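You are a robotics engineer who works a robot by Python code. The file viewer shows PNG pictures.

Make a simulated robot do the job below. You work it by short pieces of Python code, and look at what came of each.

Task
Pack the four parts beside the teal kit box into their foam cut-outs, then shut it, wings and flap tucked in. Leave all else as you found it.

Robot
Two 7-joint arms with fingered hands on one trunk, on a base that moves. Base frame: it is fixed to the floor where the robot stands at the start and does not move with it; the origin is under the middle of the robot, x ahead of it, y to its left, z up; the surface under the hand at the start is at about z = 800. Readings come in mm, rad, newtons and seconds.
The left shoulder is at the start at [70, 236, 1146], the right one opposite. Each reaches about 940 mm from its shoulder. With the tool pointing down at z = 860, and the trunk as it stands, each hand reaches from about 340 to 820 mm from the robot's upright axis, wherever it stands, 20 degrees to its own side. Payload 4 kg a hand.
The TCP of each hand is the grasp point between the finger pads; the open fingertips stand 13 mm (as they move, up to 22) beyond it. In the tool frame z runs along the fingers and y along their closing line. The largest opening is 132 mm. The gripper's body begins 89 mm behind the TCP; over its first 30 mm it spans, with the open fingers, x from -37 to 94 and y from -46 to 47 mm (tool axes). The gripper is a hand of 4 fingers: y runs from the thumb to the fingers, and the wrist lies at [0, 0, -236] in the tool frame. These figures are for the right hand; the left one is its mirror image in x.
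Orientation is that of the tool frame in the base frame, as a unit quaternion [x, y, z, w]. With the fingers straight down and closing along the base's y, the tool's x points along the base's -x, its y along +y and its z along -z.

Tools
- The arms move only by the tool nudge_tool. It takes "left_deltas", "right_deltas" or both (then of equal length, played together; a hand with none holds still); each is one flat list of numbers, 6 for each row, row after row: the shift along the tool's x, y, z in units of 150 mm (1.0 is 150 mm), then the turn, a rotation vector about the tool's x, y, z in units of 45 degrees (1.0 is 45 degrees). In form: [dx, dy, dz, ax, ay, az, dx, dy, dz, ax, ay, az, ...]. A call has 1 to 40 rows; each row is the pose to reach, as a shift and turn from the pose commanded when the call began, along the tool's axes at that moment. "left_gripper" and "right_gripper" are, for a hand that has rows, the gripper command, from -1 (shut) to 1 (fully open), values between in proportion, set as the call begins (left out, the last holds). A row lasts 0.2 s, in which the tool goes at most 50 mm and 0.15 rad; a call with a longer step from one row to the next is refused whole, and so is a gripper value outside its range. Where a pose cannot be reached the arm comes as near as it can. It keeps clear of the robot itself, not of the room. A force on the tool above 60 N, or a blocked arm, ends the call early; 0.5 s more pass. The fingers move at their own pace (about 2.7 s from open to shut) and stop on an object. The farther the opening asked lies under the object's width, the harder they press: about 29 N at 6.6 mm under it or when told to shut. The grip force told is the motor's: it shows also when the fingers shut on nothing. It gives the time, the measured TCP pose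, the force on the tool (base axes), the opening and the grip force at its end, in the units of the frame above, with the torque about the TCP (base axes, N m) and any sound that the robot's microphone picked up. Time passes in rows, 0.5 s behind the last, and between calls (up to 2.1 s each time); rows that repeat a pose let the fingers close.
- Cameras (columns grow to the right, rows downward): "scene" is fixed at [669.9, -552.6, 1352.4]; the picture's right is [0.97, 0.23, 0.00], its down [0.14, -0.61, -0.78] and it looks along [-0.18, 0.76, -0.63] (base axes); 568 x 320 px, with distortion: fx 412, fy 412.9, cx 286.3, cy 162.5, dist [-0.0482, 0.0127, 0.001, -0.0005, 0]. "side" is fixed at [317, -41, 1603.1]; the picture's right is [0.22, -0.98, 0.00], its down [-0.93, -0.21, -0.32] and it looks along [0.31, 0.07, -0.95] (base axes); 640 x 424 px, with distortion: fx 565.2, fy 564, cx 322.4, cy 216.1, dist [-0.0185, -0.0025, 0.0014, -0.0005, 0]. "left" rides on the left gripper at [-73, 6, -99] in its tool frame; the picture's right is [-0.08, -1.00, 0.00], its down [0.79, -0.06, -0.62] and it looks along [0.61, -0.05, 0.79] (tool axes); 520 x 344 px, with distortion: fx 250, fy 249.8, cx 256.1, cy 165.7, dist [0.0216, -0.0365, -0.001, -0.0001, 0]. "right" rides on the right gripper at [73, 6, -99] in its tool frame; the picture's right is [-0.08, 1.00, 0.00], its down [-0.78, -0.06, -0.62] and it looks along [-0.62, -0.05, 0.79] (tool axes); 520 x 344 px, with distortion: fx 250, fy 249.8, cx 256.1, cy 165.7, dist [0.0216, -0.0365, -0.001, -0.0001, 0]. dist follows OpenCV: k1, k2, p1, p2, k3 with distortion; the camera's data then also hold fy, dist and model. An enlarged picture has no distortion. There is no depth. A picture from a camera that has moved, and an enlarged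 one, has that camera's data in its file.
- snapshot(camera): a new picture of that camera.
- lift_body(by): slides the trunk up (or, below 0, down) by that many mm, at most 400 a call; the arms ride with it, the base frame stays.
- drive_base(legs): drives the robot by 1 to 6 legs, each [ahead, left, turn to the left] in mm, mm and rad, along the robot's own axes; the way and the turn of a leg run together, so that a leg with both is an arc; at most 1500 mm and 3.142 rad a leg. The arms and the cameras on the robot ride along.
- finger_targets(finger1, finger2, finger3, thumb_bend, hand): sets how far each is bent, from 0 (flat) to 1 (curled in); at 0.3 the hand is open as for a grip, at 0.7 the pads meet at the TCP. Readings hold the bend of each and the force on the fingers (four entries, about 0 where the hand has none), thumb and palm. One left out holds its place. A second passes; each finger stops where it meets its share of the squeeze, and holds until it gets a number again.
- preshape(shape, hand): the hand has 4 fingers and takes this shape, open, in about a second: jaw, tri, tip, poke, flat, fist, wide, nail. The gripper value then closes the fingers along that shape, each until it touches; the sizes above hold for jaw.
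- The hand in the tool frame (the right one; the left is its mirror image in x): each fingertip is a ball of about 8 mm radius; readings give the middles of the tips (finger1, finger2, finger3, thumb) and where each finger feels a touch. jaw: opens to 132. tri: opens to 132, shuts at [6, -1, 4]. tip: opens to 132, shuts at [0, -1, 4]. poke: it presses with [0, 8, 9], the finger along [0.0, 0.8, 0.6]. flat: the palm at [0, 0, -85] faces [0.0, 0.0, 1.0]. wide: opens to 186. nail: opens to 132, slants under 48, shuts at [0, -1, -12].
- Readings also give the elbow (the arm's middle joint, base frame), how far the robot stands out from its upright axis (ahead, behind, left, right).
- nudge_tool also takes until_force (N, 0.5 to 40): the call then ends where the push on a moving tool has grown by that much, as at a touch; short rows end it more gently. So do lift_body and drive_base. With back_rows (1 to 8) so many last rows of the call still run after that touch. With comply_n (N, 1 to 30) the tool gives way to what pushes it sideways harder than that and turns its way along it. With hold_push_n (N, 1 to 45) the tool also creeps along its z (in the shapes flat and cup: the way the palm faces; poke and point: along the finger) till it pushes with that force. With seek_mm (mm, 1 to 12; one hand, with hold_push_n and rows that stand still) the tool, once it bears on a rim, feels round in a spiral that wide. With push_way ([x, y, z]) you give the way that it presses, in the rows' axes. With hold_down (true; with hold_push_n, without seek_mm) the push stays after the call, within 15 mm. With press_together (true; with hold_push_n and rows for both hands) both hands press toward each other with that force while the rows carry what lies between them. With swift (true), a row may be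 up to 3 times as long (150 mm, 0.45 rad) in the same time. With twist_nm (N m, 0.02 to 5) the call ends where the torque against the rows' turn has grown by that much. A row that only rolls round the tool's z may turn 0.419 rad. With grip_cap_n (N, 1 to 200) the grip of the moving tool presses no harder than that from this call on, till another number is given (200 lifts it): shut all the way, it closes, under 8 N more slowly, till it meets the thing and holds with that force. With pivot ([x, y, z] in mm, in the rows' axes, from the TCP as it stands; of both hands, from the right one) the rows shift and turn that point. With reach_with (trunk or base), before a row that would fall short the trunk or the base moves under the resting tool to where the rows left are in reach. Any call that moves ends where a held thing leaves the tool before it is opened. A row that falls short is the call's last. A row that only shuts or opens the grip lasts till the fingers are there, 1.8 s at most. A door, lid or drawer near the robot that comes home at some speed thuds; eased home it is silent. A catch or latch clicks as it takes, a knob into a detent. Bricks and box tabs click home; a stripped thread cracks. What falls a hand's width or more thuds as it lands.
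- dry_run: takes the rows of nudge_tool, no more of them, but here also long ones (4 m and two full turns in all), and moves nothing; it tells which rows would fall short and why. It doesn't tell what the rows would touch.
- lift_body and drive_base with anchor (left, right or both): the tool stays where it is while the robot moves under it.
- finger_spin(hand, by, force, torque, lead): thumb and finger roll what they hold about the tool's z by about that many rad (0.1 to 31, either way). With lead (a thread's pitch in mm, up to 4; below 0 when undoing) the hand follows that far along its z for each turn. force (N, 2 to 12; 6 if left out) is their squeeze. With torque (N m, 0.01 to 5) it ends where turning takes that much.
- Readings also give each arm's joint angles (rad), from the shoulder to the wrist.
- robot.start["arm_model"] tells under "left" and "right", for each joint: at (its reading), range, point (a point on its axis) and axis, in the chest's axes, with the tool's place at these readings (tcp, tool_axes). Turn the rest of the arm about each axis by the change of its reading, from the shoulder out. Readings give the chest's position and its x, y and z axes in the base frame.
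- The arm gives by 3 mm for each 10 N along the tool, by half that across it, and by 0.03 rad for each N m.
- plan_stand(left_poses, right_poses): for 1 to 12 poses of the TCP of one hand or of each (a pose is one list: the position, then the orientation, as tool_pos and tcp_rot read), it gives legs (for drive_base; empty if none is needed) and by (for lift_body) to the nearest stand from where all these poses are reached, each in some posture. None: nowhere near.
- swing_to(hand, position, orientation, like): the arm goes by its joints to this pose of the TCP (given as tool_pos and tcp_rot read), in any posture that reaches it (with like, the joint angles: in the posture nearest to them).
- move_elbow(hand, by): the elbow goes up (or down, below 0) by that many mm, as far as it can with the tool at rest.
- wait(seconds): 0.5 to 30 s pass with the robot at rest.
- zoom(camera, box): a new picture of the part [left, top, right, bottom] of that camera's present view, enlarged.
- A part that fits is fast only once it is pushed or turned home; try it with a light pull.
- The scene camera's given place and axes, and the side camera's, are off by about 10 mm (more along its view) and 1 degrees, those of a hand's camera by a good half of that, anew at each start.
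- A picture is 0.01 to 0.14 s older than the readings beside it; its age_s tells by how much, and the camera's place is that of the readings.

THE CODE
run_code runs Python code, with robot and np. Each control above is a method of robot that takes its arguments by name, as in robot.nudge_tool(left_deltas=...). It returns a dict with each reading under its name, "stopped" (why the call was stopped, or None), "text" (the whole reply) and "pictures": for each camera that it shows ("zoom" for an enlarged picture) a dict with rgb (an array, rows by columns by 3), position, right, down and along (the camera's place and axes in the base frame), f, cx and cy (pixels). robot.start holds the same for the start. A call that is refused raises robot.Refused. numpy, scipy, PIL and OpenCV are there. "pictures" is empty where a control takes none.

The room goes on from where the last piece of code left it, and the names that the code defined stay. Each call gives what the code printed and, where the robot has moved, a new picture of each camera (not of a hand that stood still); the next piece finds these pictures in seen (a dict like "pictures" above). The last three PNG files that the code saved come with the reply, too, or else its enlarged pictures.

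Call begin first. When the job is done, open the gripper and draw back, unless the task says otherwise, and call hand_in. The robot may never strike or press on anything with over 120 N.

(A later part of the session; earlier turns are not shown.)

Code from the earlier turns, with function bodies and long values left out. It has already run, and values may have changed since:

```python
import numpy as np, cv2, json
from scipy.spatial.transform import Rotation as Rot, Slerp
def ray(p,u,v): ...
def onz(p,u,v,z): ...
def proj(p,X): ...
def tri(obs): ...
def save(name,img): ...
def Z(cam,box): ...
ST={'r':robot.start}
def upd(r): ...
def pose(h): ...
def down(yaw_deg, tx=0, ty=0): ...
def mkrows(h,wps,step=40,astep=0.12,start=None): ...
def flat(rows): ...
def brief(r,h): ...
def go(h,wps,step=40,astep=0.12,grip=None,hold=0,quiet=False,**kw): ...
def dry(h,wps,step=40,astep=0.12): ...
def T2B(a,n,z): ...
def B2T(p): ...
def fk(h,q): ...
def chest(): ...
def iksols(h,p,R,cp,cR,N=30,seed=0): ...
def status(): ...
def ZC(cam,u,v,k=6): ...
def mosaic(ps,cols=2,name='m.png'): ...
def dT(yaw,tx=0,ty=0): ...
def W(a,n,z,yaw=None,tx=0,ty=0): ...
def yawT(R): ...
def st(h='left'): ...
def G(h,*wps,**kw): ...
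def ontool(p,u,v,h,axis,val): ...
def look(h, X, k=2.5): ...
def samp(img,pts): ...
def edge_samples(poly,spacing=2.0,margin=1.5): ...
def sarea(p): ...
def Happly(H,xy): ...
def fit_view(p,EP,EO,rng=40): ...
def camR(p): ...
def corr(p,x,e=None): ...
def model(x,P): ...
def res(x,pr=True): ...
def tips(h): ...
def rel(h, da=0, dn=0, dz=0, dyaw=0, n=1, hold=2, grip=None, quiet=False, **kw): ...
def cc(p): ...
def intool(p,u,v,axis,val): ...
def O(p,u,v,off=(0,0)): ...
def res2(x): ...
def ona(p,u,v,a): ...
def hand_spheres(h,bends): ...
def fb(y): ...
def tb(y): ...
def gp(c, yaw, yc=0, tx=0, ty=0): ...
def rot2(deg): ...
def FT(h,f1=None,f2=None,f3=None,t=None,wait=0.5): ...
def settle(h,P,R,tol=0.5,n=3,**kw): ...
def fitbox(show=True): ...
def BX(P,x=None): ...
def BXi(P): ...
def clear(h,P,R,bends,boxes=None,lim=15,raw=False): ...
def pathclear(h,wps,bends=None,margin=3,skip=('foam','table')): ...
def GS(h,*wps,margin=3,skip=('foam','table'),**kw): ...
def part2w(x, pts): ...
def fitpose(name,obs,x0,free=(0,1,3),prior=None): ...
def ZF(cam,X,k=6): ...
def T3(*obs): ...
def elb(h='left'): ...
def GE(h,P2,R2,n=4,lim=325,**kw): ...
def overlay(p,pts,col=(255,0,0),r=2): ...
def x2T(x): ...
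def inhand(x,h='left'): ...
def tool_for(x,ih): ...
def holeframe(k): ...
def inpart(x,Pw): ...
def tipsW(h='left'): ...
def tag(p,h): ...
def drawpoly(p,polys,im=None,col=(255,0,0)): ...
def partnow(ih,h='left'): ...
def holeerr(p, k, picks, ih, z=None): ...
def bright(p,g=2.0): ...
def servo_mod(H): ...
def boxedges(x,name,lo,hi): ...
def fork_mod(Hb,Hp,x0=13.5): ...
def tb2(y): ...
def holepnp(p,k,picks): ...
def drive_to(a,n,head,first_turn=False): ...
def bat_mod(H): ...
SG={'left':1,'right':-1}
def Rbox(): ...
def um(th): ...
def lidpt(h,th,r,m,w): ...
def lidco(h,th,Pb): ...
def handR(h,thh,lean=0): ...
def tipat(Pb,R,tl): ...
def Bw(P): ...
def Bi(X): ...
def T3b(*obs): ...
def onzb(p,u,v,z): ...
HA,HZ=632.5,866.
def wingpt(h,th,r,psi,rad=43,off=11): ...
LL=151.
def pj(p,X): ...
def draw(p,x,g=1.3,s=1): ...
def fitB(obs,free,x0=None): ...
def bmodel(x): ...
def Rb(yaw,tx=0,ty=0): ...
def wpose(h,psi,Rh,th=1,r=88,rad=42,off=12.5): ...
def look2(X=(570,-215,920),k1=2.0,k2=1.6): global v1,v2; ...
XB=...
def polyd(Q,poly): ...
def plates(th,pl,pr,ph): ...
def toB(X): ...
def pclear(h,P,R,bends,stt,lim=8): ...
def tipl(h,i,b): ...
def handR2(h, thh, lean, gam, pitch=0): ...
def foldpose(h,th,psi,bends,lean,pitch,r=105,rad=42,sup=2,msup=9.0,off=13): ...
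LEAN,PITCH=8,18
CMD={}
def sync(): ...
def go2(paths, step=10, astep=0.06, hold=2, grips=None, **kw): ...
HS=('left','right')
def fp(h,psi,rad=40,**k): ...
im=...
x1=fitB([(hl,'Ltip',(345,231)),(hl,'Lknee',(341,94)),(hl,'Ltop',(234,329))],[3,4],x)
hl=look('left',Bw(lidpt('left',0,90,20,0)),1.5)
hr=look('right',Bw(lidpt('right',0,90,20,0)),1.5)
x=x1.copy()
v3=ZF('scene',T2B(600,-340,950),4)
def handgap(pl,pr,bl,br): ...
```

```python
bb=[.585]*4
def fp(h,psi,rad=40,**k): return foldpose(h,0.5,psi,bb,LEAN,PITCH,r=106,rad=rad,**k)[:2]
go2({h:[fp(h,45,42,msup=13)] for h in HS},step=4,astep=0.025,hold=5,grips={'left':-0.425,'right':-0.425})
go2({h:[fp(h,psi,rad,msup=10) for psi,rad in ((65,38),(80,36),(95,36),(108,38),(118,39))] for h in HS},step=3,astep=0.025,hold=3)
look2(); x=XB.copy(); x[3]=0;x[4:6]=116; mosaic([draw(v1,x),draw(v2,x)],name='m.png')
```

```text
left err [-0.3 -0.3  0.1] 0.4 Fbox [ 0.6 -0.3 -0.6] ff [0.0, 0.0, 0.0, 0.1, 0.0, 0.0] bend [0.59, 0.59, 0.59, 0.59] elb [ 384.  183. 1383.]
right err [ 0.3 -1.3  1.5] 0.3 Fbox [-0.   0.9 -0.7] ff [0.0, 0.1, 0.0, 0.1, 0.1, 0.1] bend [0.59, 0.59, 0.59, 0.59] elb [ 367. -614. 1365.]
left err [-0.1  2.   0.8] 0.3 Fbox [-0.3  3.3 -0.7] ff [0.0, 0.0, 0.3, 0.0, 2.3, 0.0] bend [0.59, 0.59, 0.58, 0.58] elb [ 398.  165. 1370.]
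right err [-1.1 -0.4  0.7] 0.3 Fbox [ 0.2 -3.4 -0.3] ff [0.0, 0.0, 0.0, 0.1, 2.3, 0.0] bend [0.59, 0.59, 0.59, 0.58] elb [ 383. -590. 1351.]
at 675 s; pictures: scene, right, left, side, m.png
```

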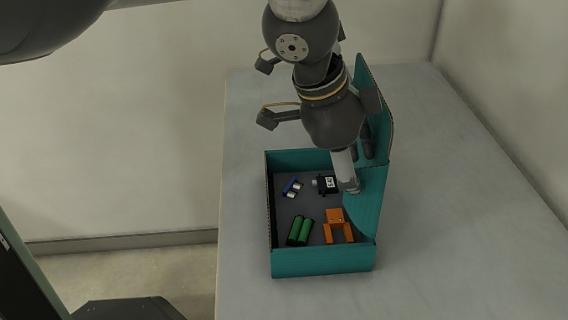

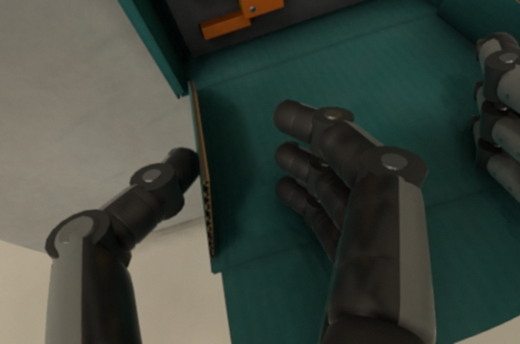

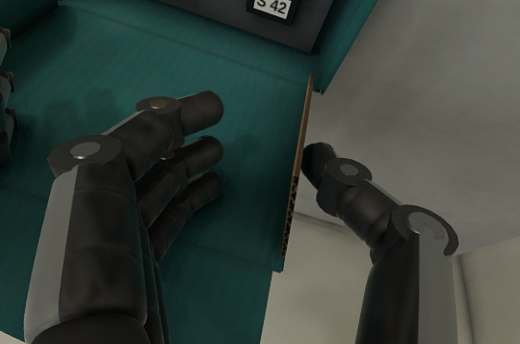

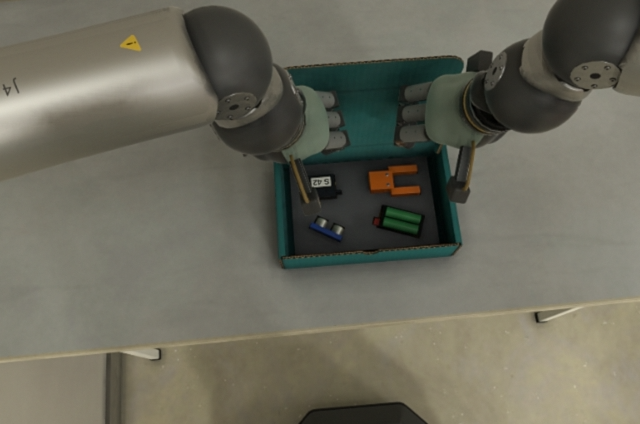

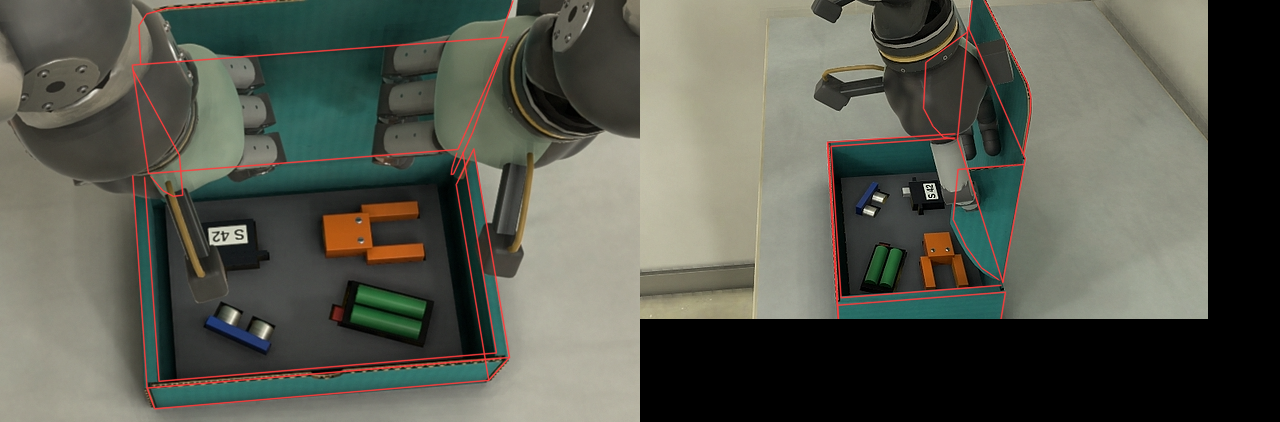

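```python
go2({h:[fp(h,psi,rad,msup=10) for psi,rad in ((124,39),(131,39.5))] for h in HS},step=2,astep=0.025,hold=3)
look2(); s1,s2=v1,v2
go2({h:[fp(h,psi,rad,msup=13) for psi,rad in ((120,40),(100,40),(80,40),(62,41))] for h in HS},step=4,astep=0.025,hold=3)
hl=look('left',Bw(lidpt('left',0,90,20,0)),1.5)
v3=ZF('scene',T2B(600,-340,950),4)
x=XB.copy(); x[3]=0;x[4:6]=128; x2=x.copy(); x2[4:6]=88
mosaic([draw(s1,x),draw(s2,x),draw(hl,x2,1.6),draw(v3,x2,1.5)],name='m.png')
```

```text
left err [-0.3  2.2  0.7] 0.1 Fbox [-0.9  3.   0.1] ff [0.0, 0.1, 0.1, 0.0, 2.4, 0.0] bend [0.59, 0.59, 0.59, 0.58] elb [ 403.  152. 1370.]
right err [-0.5 -1.2  1.5] 0.6 Fbox [-0.3 -2.6  0.1] ff [0.0, 0.0, 0.1, 0.0, 2.3, 0.1] bend [0.59, 0.59, 0.59, 0.59] elb [ 389. -581. 1353.]
left err [1.  1.8 0.7] 0.2 Fbox [-0.2  0.8 -0.4] ff [0.0, 0.0, 0.1, 0.0, 0.2, 0.0] bend [0.59, 0.59, 0.59, 0.58] elb [ 384.  183. 1376.]
right err [-1.2 -0.7  1. ] 0.6 Fbox [0.3 0.4 0.1] ff [0.1, 0.1, 0.1, 0.0, 0.0, 0.1] bend [0.59, 0.59, 0.59, 0.58] elb [ 368. -611. 1361.]
at 681 s; pictures: scene, right, left, side, m.png
```

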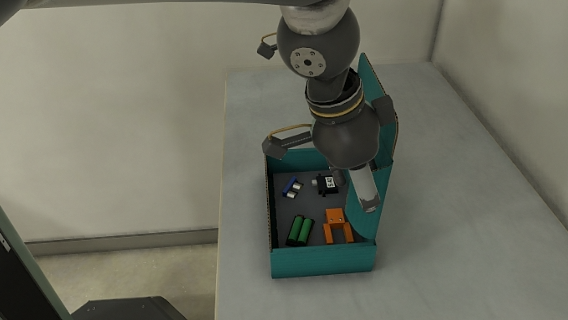

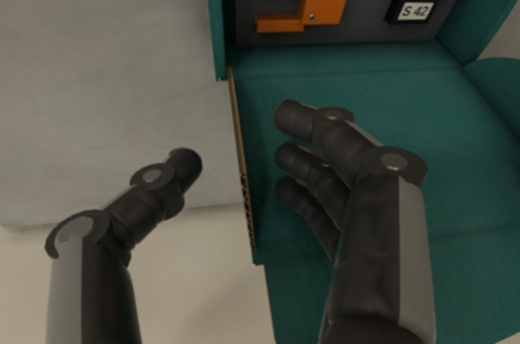

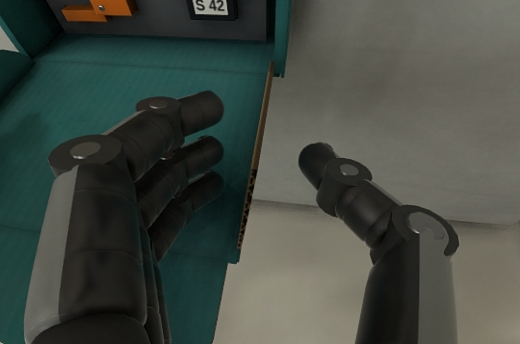

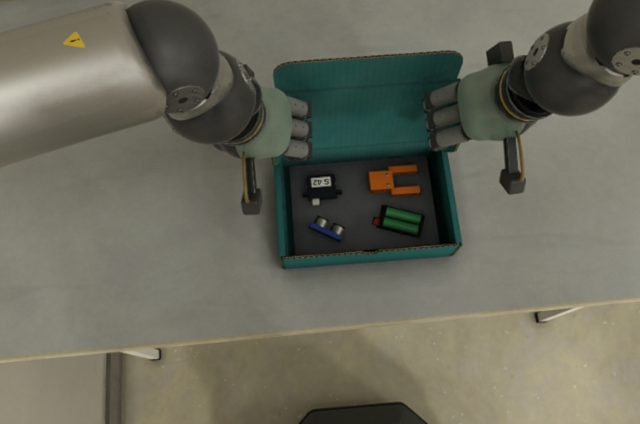

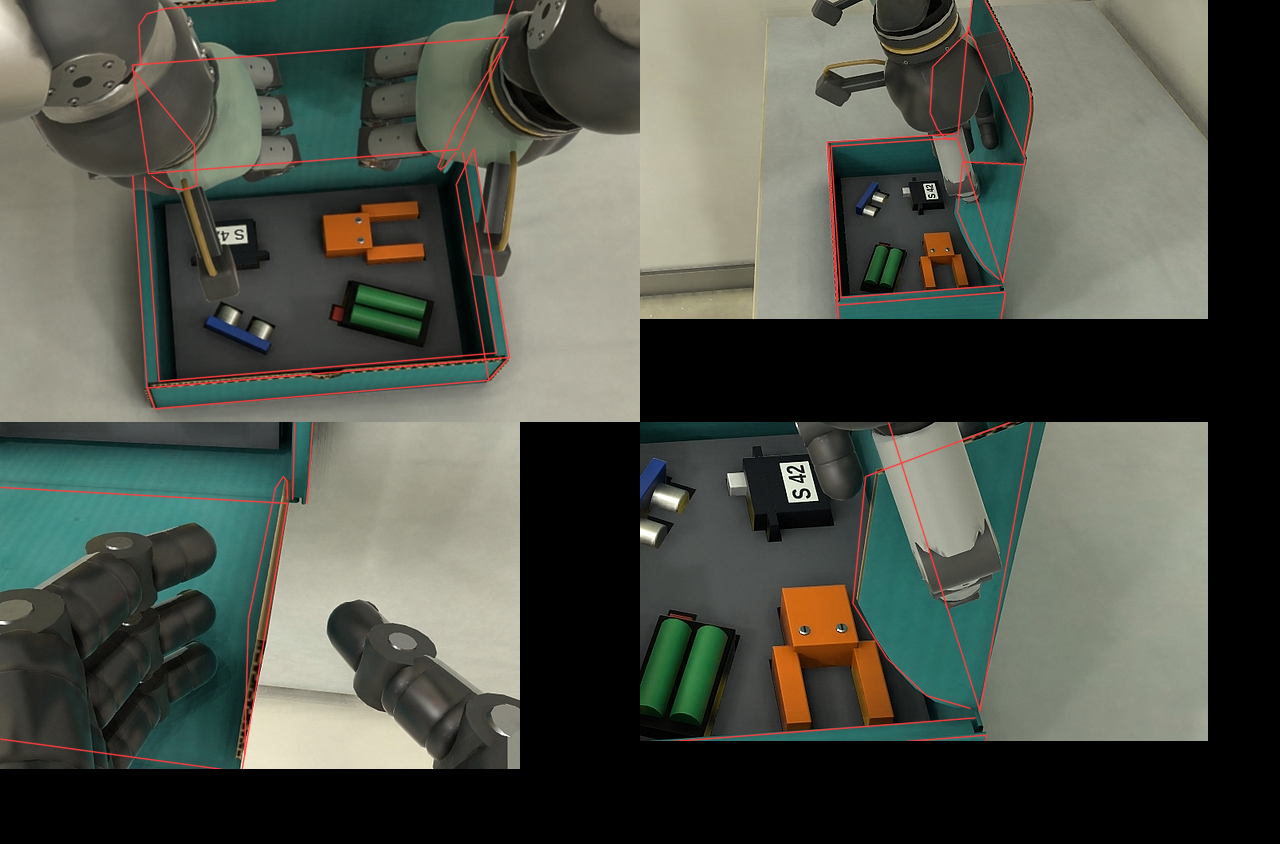

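```python
x1=fitB([(hl,'Ltip',(260,219)),(hl,'Lknee',(280,92)),(hl,'Ltop',(238,335)),(v3,'Rtip',(228,52)),(v3,'Rknee',(218,181))],[3,4,5],x2)
go2({h:[fp(h,psi,rad,msup=10) for psi,rad in ((85,37),(100,37),(115,38.5),(128,39.5))] for h in HS},step=4,astep=0.03,hold=0)
go2({h:[fp(h,psi,rad,msup=10) for psi,rad in ((134,40),(139,40.5))] for h in HS},step=2,astep=0.025,hold=3)
look2(); s1,s2=v1,v2
go2({h:[fp(h,psi,rad,msup=13) for psi,rad in ((120,40),(100,40),(80,40),(72,41))] for h in HS},step=4,astep=0.025,hold=3)
hl=look('left',Bw(lidpt('left',0,90,20,0)),1.5)
v3=ZF('scene',T2B(600,-340,950),4)
x=XB.copy(); x[3]=-1;x[4:6]=135; x2=x.copy(); x2[4:6]=92
mosaic([draw(s1,x),draw(s2,x),draw(hl,x2,1.6),draw(v3,x2,1.5)],name='m.png')
```

```text
x [ 1.3  2.  -0.6 -2.1 84.5 87.3  0. ] res [ -0.2  -5.5   3.5 -16.2   7.3   1.7  12.1  -1.9   2.2  -3.2]
left err [0.9 2.1 0.4] 0.5 Fbox [-0.5  2.4 -0.8] ff [0.0, 0.1, 0.0, 0.0, 2.1, 0.0] bend [0.59, 0.59, 0.58, 0.58] elb [ 396.  154. 1366.]
right err [ 0.8 -1.4  1.1] 0.7 Fbox [-0.7 -2.5  0. ] ff [0.0, 0.0, 0.0, 0.1, 2.1, 0.0] bend [0.59, 0.59, 0.59, 0.58] elb [ 386. -583. 1353.]
left err [-0.3  1.3  1.2] 0.3 Fbox [-0.4  3.2 -0.6] ff [0.0, 0.1, 0.1, 0.0, 1.7, 0.1] bend [0.59, 0.59, 0.58, 0.59] elb [ 399.  149. 1368.]
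right err [ 0.5 -2.2  1.4] 0.5 Fbox [-0.5 -1.4  0.4] ff [0.0, 0.0, 0.0, 0.1, 2.0, 0.0] bend [0.59, 0.59, 0.59, 0.59] elb [ 387. -576. 1353.]
left err [1.5 0.2 0.6] 0.2 Fbox [-0.8  1.3  0.4] ff [0.0, 0.0, 0.0, 0.1, 0.0, 0.0] bend [0.59, 0.59, 0.58, 0.59] elb [ 387.  184. 1376.]
right err [-0.1 -1.4  2. ] 0.2 Fbox [-0.6 -0.3 -0.2] ff [0.0, 0.0, 0.1, 0.1, 0.0, 0.1] bend [0.59, 0.59, 0.59, 0.59] elb [ 368. -613. 1360.]
at 690 s; pictures: scene, right, left, side, m.png
```

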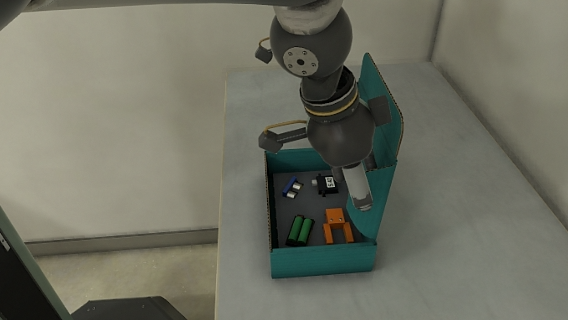

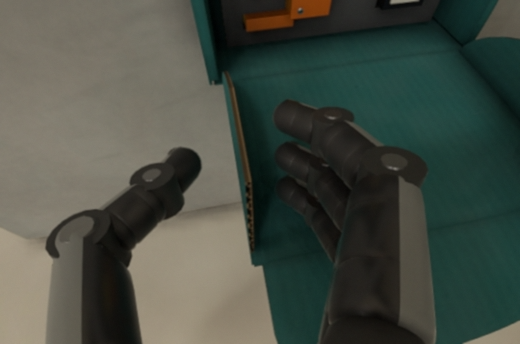

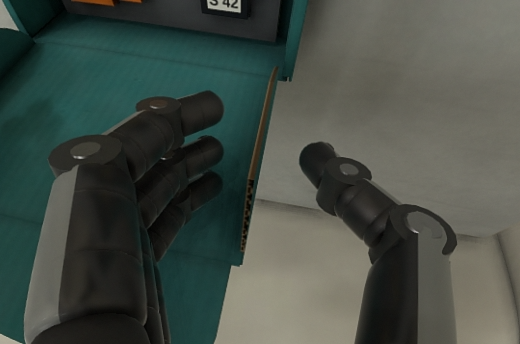

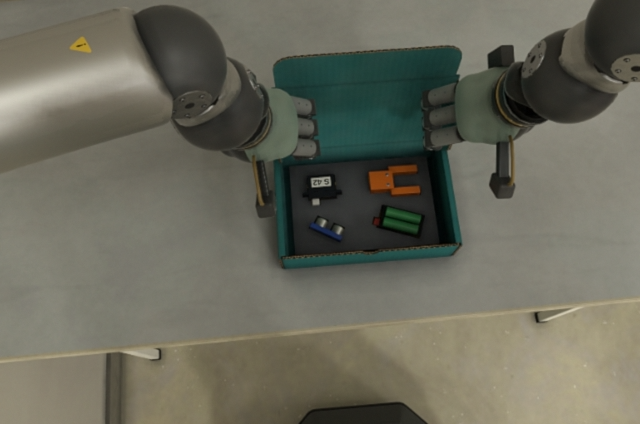

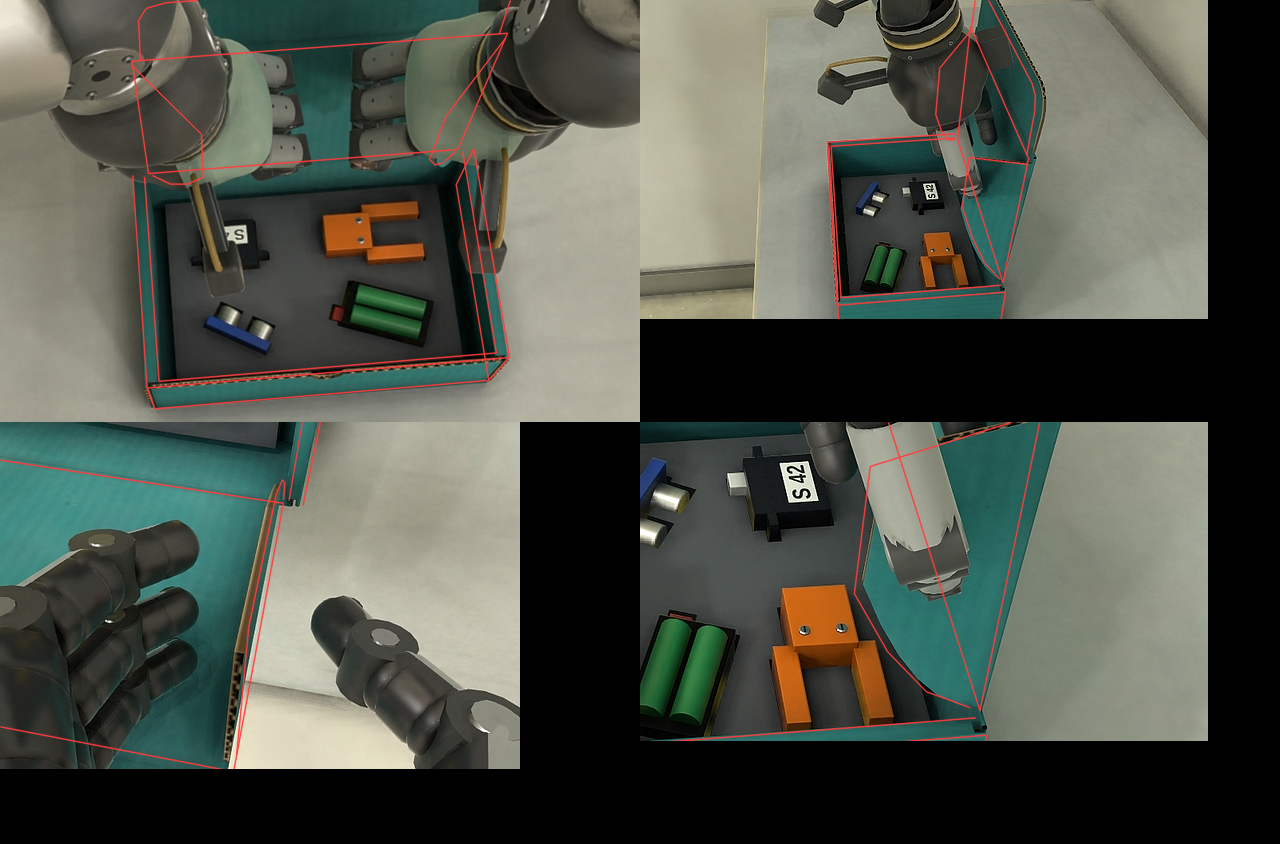

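```python
def sh(h,da=0,dn=0,dz=0): return (CMD[h][0]+Rbox().apply([da,dn,dz]),CMD[h][1])
go2({h:[sh(h,-4,0,50),sh(h,-10,0,75)] for h in HS},step=10)
go2({h:[sh(h,-10,SG[h]*50,40),sh(h,-60,SG[h]*110,40)] for h in HS},step=25)
look2(); v3=ZF('side',T2B(610,-105,970),4); v4=ZF('side',T2B(610,-330,970),4)
x=XB.copy(); x[3]=-3.5;x[4:6]=93
mosaic([draw(v1,x),draw(v2,x),draw(v3,x),draw(v4,x)],name='m.png')
```

```text
left err [-0.1  1.  -0.7] 0.2 Fbox [-0.6 -0.3 -0.8] ff [0.1, 0.0, 0.0, 0.1, 0.0, 0.1] bend [0.59, 0.59, 0.58, 0.59] elb [ 370.  193. 1414.]
right err [-0.2  0.1 -0.3] 0.3 Fbox [-0.   0.9 -0.4] ff [0.1, 0.0, 0.0, 0.0, 0.0, 0.0] bend [0.59, 0.59, 0.59, 0.59] elb [ 362. -618. 1402.]
left err [-2.4 -0.   1.4] 0.2 Fbox [0.3 0.2 0.5] ff [0.1, 0.0, 0.0, 0.1, 0.0, 0.0] bend [0.59, 0.59, 0.58, 0.59] elb [ 286.  297. 1423.]
right err [-2.2 -2.3  1.4] 0.3 Fbox [-0.4 -0.7  0. ] ff [0.1, 0.1, 0.0, 0.1, 0.1, 0.1] bend [0.59, 0.59, 0.59, 0.59] elb [ 268. -716. 1407.]
at 694 s; pictures: scene, right, left, side, m.png
```

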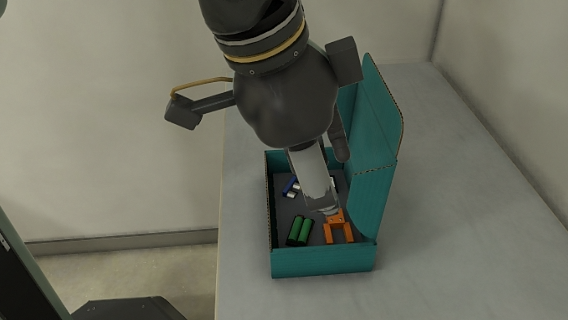

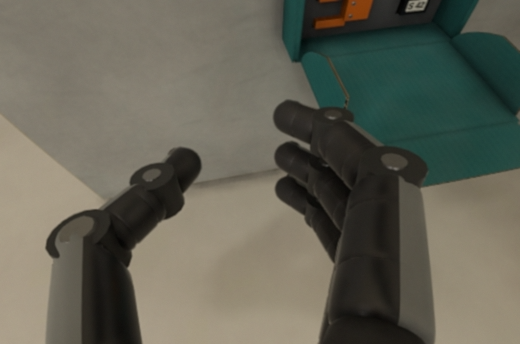

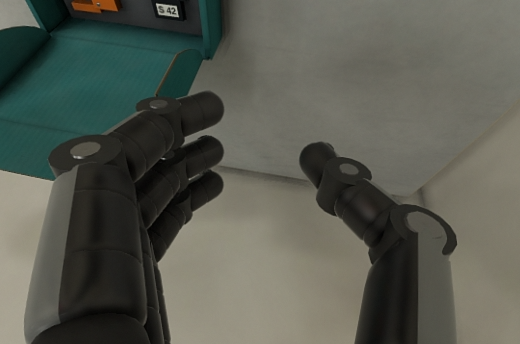

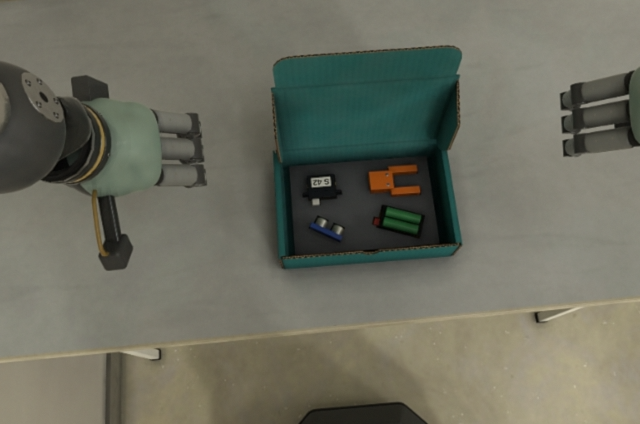

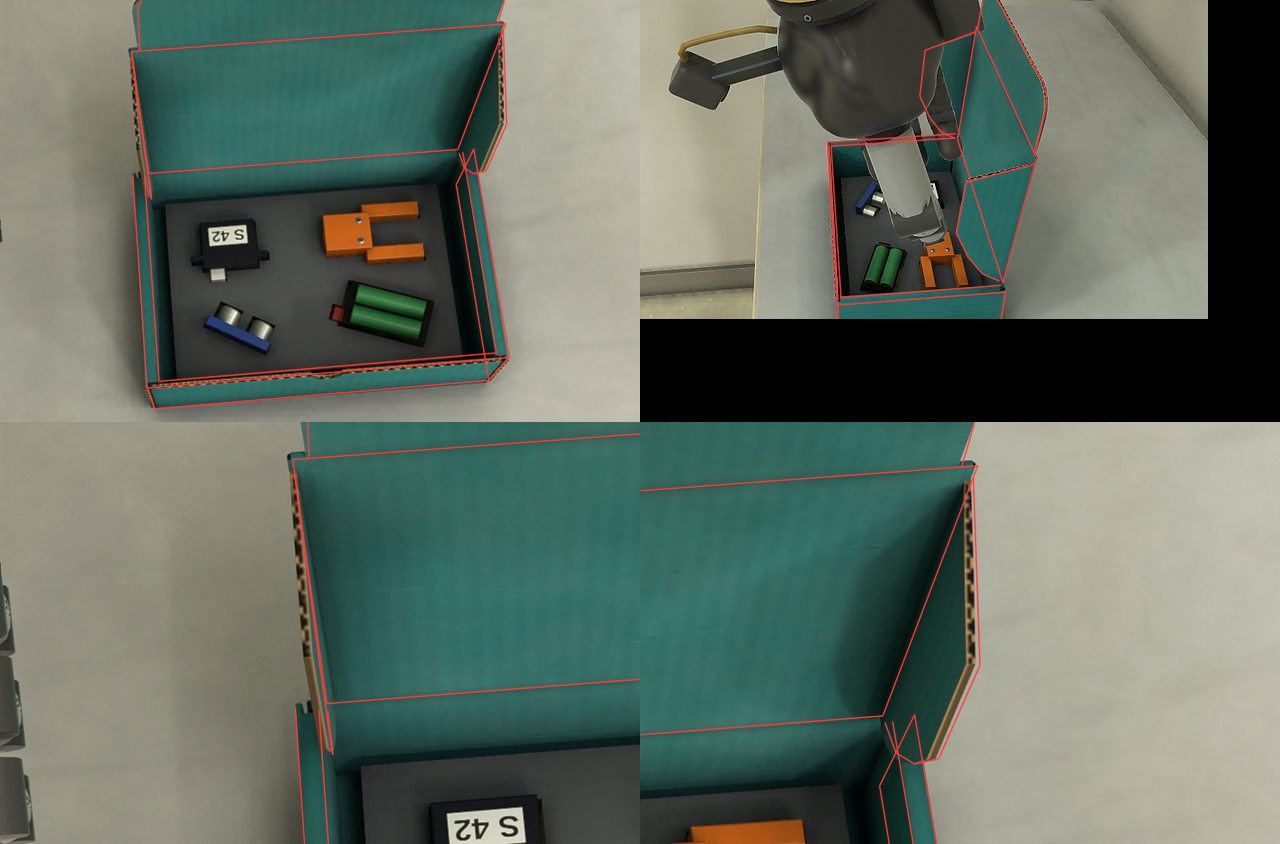

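```python
G('right',(np.array(T2B(380,-500,1070)),dT(0)))
look2(); 
XB[3:7]=[-3.5,90.5,93,0]
def flapframe(th,ph):
    u,mm=um(th); p=np.radians(ph); e=u*np.cos(p)+mm*np.sin(p); nr=u*np.sin(p)-mm*np.cos(p)   # along flap, outer normal
    return np.array([HA,-217,HZ])+LL*u-1.0*mm, e, nr
def RH(ang):  # hand with thumb behind/on top; ang = rotation from vertical, wrist toward robot
    u,mm=um(ang); z=-u; y=mm; return Rbox()*Rot.from_matrix(np.c_[np.cross(y,z),y,z])
def pinchpose(th,ph,l=44,dang=0):
    C,e,nr=flapframe(th,ph); R=RH(th+ph+dang); return (Bw(C+l*e)-R.apply([0,-1,4.5]),R)
Pq,Rq=pinchpose(-3.5,0); print(yawT(Rq),B2T(Pq))
path=[(Pq+[0,0,60],Rq),(Pq,Rq),pinchpose(3,25),pinchpose(3,50),pinchpose(3,75)]
print(dry('left',path)['text'])
for k,(th,ph) in enumerate(((-3.5,0),(3,25),(3,50),(3,75))):
    print(pclear('left',*pinchpose(th,ph),[.7]*4,(th,90,93,ph),10))
v3=ZF('scene',T2B(635,-217,1040),2.5); v4=ZF('side',T2B(635,-217,1040),2.5)
mosaic([draw(v3,XB),draw(v4,XB)],name='m.png')
```

```text
right tcpT [ 382.485 -495.233 1071.2  ] yaw -0.2 zT [ 0.002 -0.002 -1.   ] elbowT [ 232.484 -735.541 1434.2  ] q [2.173, 1.07, -2.107, 2.356, -1.379, 0.194, 1.222] F [ 0.476 -0.155  0.4  ] w 37.3 g 0.1 stop None
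89.43401527232686 [ 645.988 -215.93  1065.128]
left hand would fall short: row 28, 29 (row 28: the arm would meet the robot's body; short by 3.0 mm and 0.07 rad; another posture of the arm reaches the last pose; with reach_with the robot looks for a place from which the rows are in reach)
left fingertips at the last pose, as now bent (base frame): [[611.0, -3.0, 999.0], [618.0, -25.0, 999.0], [625.0, -47.0, 999.0], [628.0, -22.0, 1054.0]]
left hand would fall short: row 28, 29 (row 28: the arm would meet the robot's body; short by 3.0 mm and 0.07 rad; another posture of the arm reaches the last pose; with reach_with the robot looks for a place from which the rows are in reach)
left fingertips at the last pose, as now bent (base frame): [[611.0, -3.0, 999.0], [618.0, -25.0, 999.0], [625.0, -47.0, 999.0], [628.0, -22.0, 1054.0]]
{'flap/f1tip': -1.0, 'flap/f2tip': -1.0, 'flap/f3tip': -1.0, 'flap/th': 9.4, 'flap/thtip': -3.5}
{'flap/f1tip': -1.0, 'flap/f2tip': -1.0, 'flap/f3tip': -1.0, 'flap/th': 9.4, 'flap/thtip': -3.5}
{'flap/f1tip': -1.0, 'flap/f2tip': -1.0, 'flap/f3tip': -1.0, 'flap/th': 9.4, 'flap/thtip': -3.5}
{'flap/f1tip': -1.0, 'flap/f2tip': -1.0, 'flap/f3tip': -1.0, 'flap/th': 9.4, 'flap/thtip': -3.5}
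at 696 s; pictures: scene, right, side, m.png
```

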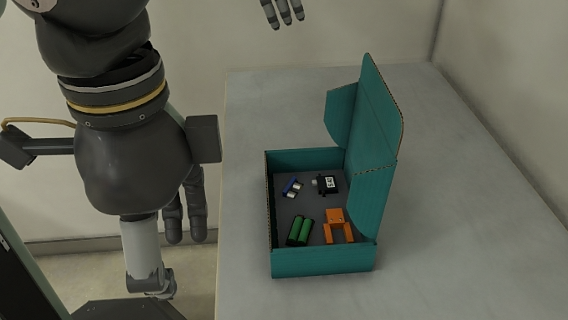

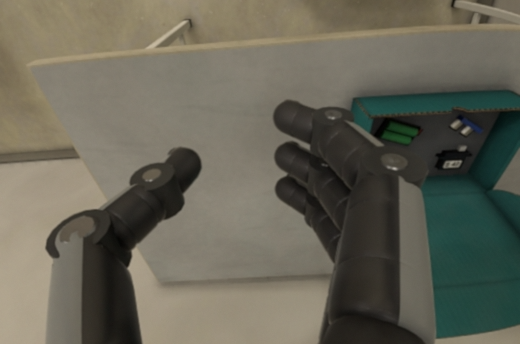

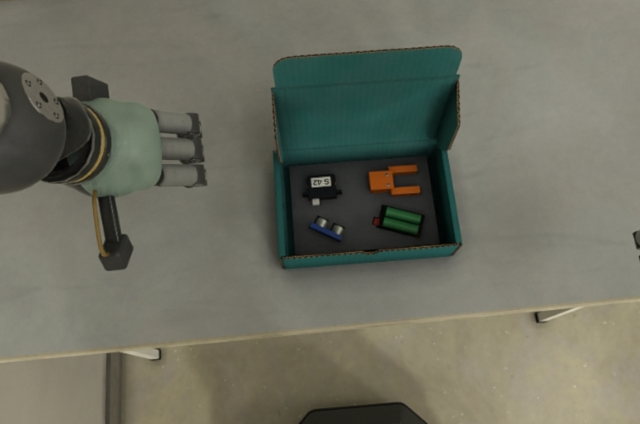

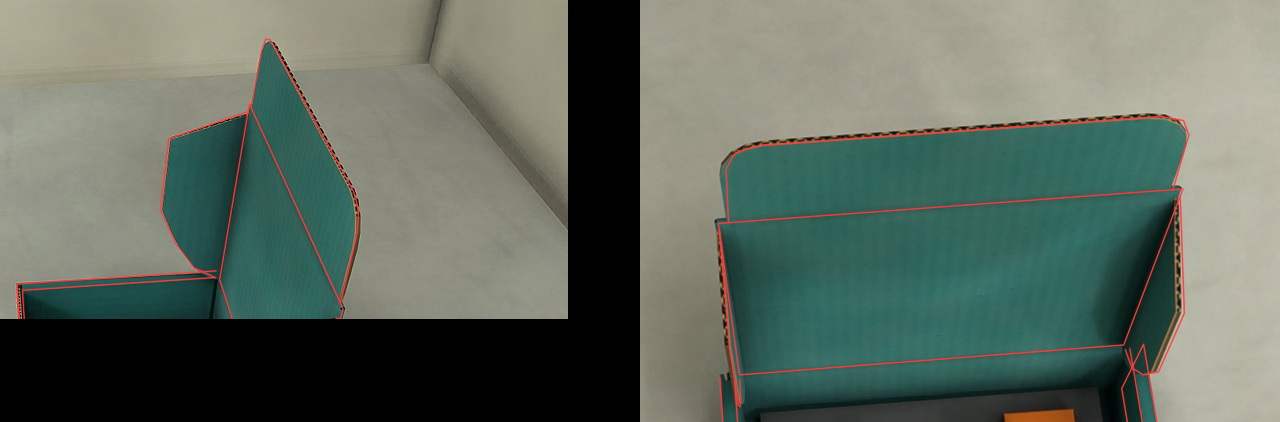

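```python
def RH(ang,side=0):
    u,mm=um(ang); s=np.radians(side); z=-(u*np.cos(s)+np.array([0,1,0])*np.sin(s)); y=mm
    return Rbox()*Rot.from_matrix(np.c_[np.cross(y,z),y,z])
SIDE=20
def pinchpose(th,ph,l=42,dang=0,side=None):
    C,e,nr=flapframe(th,ph); R=RH(th+ph+dang,SIDE if side is None else side); return (Bw(C+l*e)-R.apply([0,-1,4.5]),R)
def thumbpush(th,ph,ang,l=42,b=.69,off=12,side=None):
    C,e,nr=flapframe(th,ph); R=RH(ang,SIDE if side is None else side); return (Bw(C+l*e+off*nr)-R.apply(tipl('left',3,b)),R)
for SIDE in (0,15,22):
    Pq,Rq=pinchpose(-3.5,0)
    path=[(Pq+[0,0,60],Rq),(Pq,Rq),pinchpose(3,25),pinchpose(3,50),pinchpose(3,70),thumbpush(3,100,70),thumbpush(3,135,70)]
    print(SIDE,dry('left',path)['text'][:0])
for ph in (70,90,110,125,138):
    print(ph,pclear('left',*thumbpush(3,ph,70),[.25,.25,.25,.69],(3,90,93,ph),10))
```

```text
left hand would fall short: row 28, 29, 30 (row 28: the arm would meet the robot's body; short by 4.0 mm and 0.087 rad; another posture of the arm reaches the last pose; with reach_with the robot looks for a place from which the rows are in reach)
left fingertips at the last pose, as now bent (base frame): [[611.0, -3.0, 958.0], [618.0, -25.0, 958.0], [625.0, -47.0, 958.0], [635.0, -20.0, 1011.0]]
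0 
left hand would fall short: row 30 (row 30: joint 3 at its end (1 is at the shoulder); short by 7.0 mm and 0.0 rad; another posture of the arm reaches the last pose; with reach_with the robot looks for a place from which the rows are in reach)
left fingertips at the last pose, as now bent (base frame): [[616.0, -3.0, 956.0], [618.0, -26.0, 958.0], [620.0, -49.0, 960.0], [635.0, -20.0, 1011.0]]
15 
every row is in reach
left fingertips at the last pose, as now bent (base frame): [[619.0, -3.0, 955.0], [618.0, -26.0, 958.0], [617.0, -49.0, 961.0], [635.0, -20.0, 1011.0]]
22 
70 {'flap/thtip': -0.0}
90 {'flap/thtip': -0.0}
110 {'flap/thtip': -0.0}
125 {'flap/thtip': -0.0}
138 {'flap/thtip': -0.0}
at 696 s; pictures: scene, side
```

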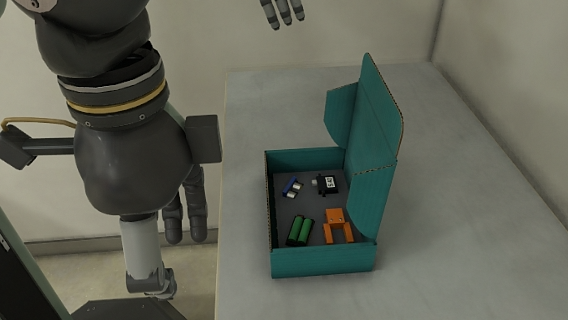

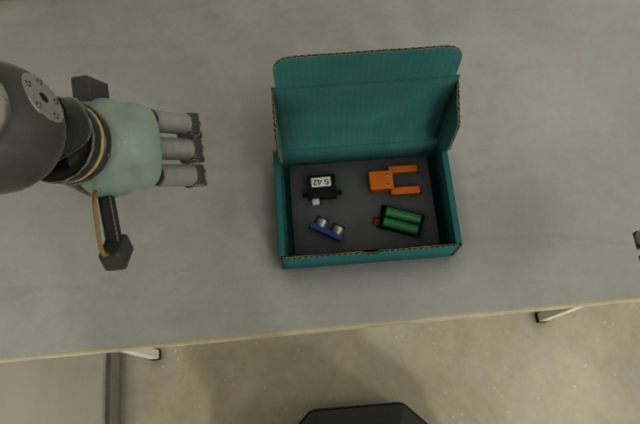

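```python
SIDE=25
Pq,Rq=pinchpose(-3.5,0)
Pn,Rn=pose('left')
G('left',(np.array(T2B(540,-40,1130)),Rn),grip=-0.1)
G('left',(Pq+[0,0,70],Rq),hold=2)
sync()
go2({'left':[(Pq,Rq)]},step=10,hold=2)
look2(X=(600,-215,980)); mosaic([draw(v1,XB),draw(v2,XB)],name='m.png')
```

```text
left tcpT [ 539.56   -41.252 1131.8  ] yaw 178.3 zT [ 0.316 -0.141 -0.938] elbowT [ 315.758  258.897 1447.1  ] q [2.032, 0.806, -1.854, 2.093, -1.232, 0.026, 1.302] F [0.152 0.792 0.4  ] w 57.9 g 0.2 stop None
left tcpT [ 646.338 -214.214 1131.3  ] yaw 89.3 zT [-0.057 -0.42  -0.906] elbowT [ 399.792   78.394 1451.8  ] q [1.941, 0.225, -2.049, 1.169, -0.929, 0.756, -0.398] F [-0.188 -0.254  0.6  ] w 58.3 g 0.0 stop None
left err [0.5 0.3 0.5] 0.4 Fbox [-1.7  0.3 -0.2] ff [0.0, 0.1, 0.0, 0.1, 0.0, 0.0] bend [0.52, 0.52, 0.52, 0.53] elb [ 409.   81. 1413.]
at 703 s; pictures: scene, left, side, m.png
```

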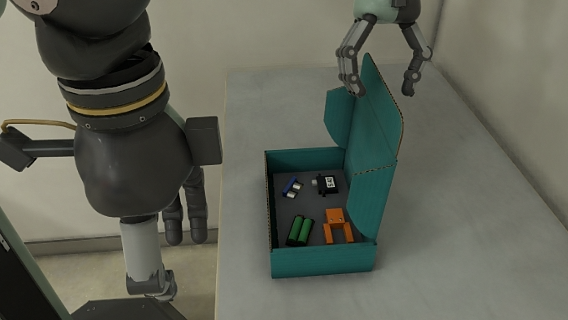

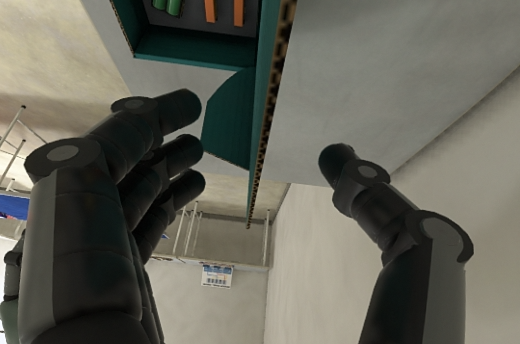

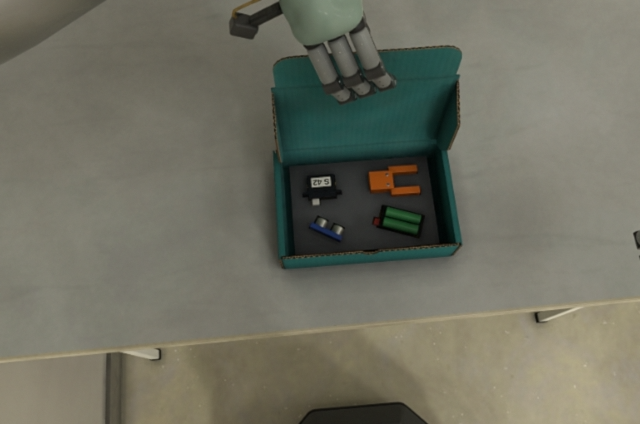

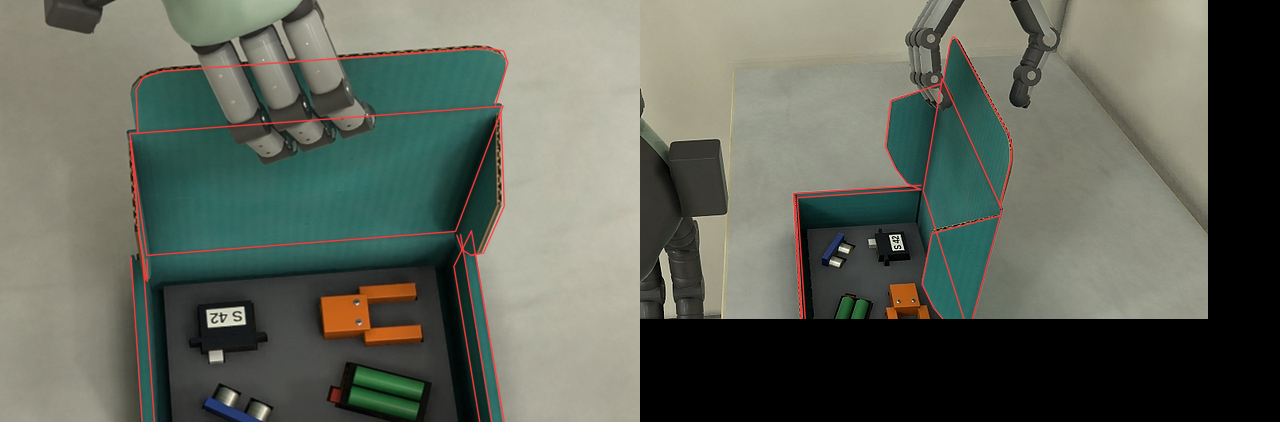

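```python
go2({'left':[(Pq,Rq)]},hold=12,grips={'left':-1},grip_cap_n=22)
go2({'left':[pinchpose(th,ph) for th,ph in ((-1,4),(1,10),(2,18),(3,27),(3,35))]},step=3,astep=0.03,hold=3)
print(ST['r']['left_ft_torque'],ST['r']['left_fingertips'])
look2(X=(600,-215,950)); x=XB.copy(); x[3]=3; x[6]=35; mosaic([draw(v1,x),draw(v2,x)],name='m.png')
```

```text
left err [0.6 0.2 0.2] 0.4 Fbox [-1.4 -1.   0. ] ff [6.3, 6.1, 8.7, 0.1, 20.9, 0.1] bend [0.7, 0.71, 0.7, 0.7] elb [ 409.   81. 1413.]
left err [ 0.1 -0.1  4.8] 0.7 Fbox [-0.8  1.3  6.3] ff [11.9, 5.5, 6.4, 0.0, 25.1, 0.0] bend [0.7, 0.71, 0.71, 0.7] elb [ 382.  175. 1411.]
[-0.1, 0.13, 0.09] [[-23.8, 8.9, 5.3], [-0.7, 7.0, 3.2], [22.8, 4.2, 4.8], [-0.3, -9.3, 4.1]]
at 713 s; pictures: scene, left, side, m.png
```

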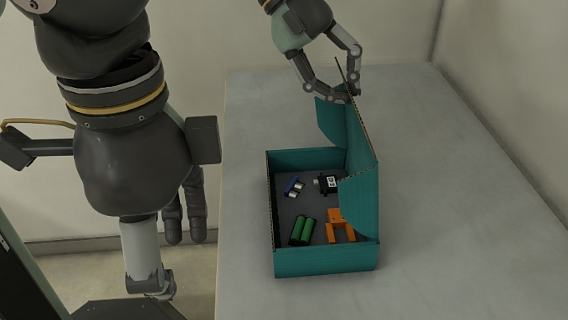

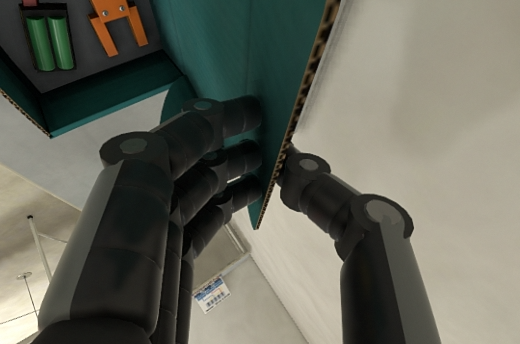

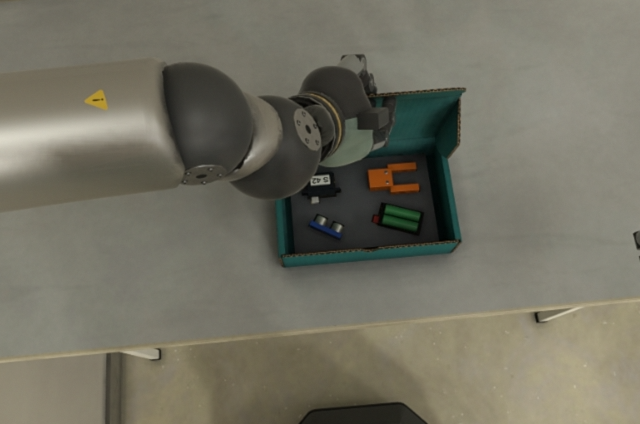

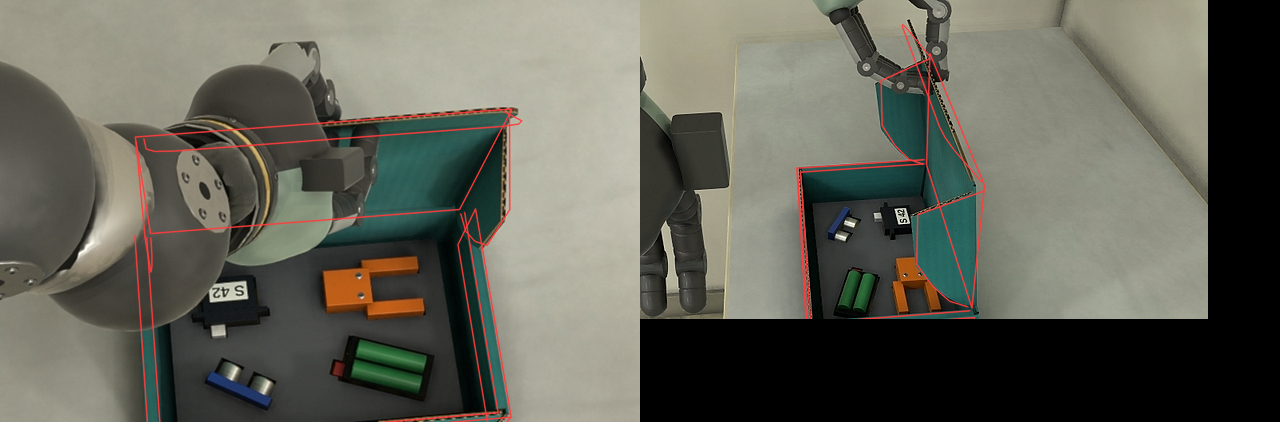

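```python
go2({'left':[pinchpose(th,ph) for th,ph in ((3,42),(3,52))]},step=3,astep=0.03,hold=2)
print(ST['r']['left_ft_torque'],ST['r']['left_fingertips'])
look2(X=(600,-215,950)); s1,s2=v1,v2
if np.linalg.norm(ST['r']['left_force'])<12:
    go2({'left':[pinchpose(th,ph) for th,ph in ((3,61),(3,70))]},step=3,astep=0.03,hold=3)
    print(ST['r']['left_ft_torque'],ST['r']['left_fingertips'])
look2(X=(600,-215,950)); x=XB.copy(); x[3]=3; x[6]=52; x2=x.copy(); x2[6]=70; mosaic([draw(s1,x),draw(s2,x),draw(v1,x2),draw(v2,x2)],name='m.png')
```

```text
left err [-1.5  1.1  4.4] 0.3 Fbox [-1.8  1.8  9.8] ff [8.7, 5.1, 6.7, 0.1, 25.7, 0.0] bend [0.7, 0.71, 0.71, 0.7] elb [ 382.  193. 1364.]
[-0.1, 0.02, 0.02] [[-22.8, 7.4, 3.7], [0.2, 6.3, 4.5], [22.8, 4.2, 4.8], [-0.3, -9.3, 4.1]]
left err [0.6 1.2 3. ] 0.3 Fbox [-1.2 -0.1  5.2] ff [7.5, 5.2, 6.9, 0.0, 24.0, 0.0] bend [0.71, 0.71, 0.71, 0.7] elb [ 362.  194. 1236.]
[0.0, 0.03, -0.03] [[-23.0, 7.3, 4.1], [0.5, 6.5, 3.9], [22.5, 6.4, 4.6], [0.7, -7.3, 2.7]]
at 719 s; pictures: scene, left, side, m.png
```

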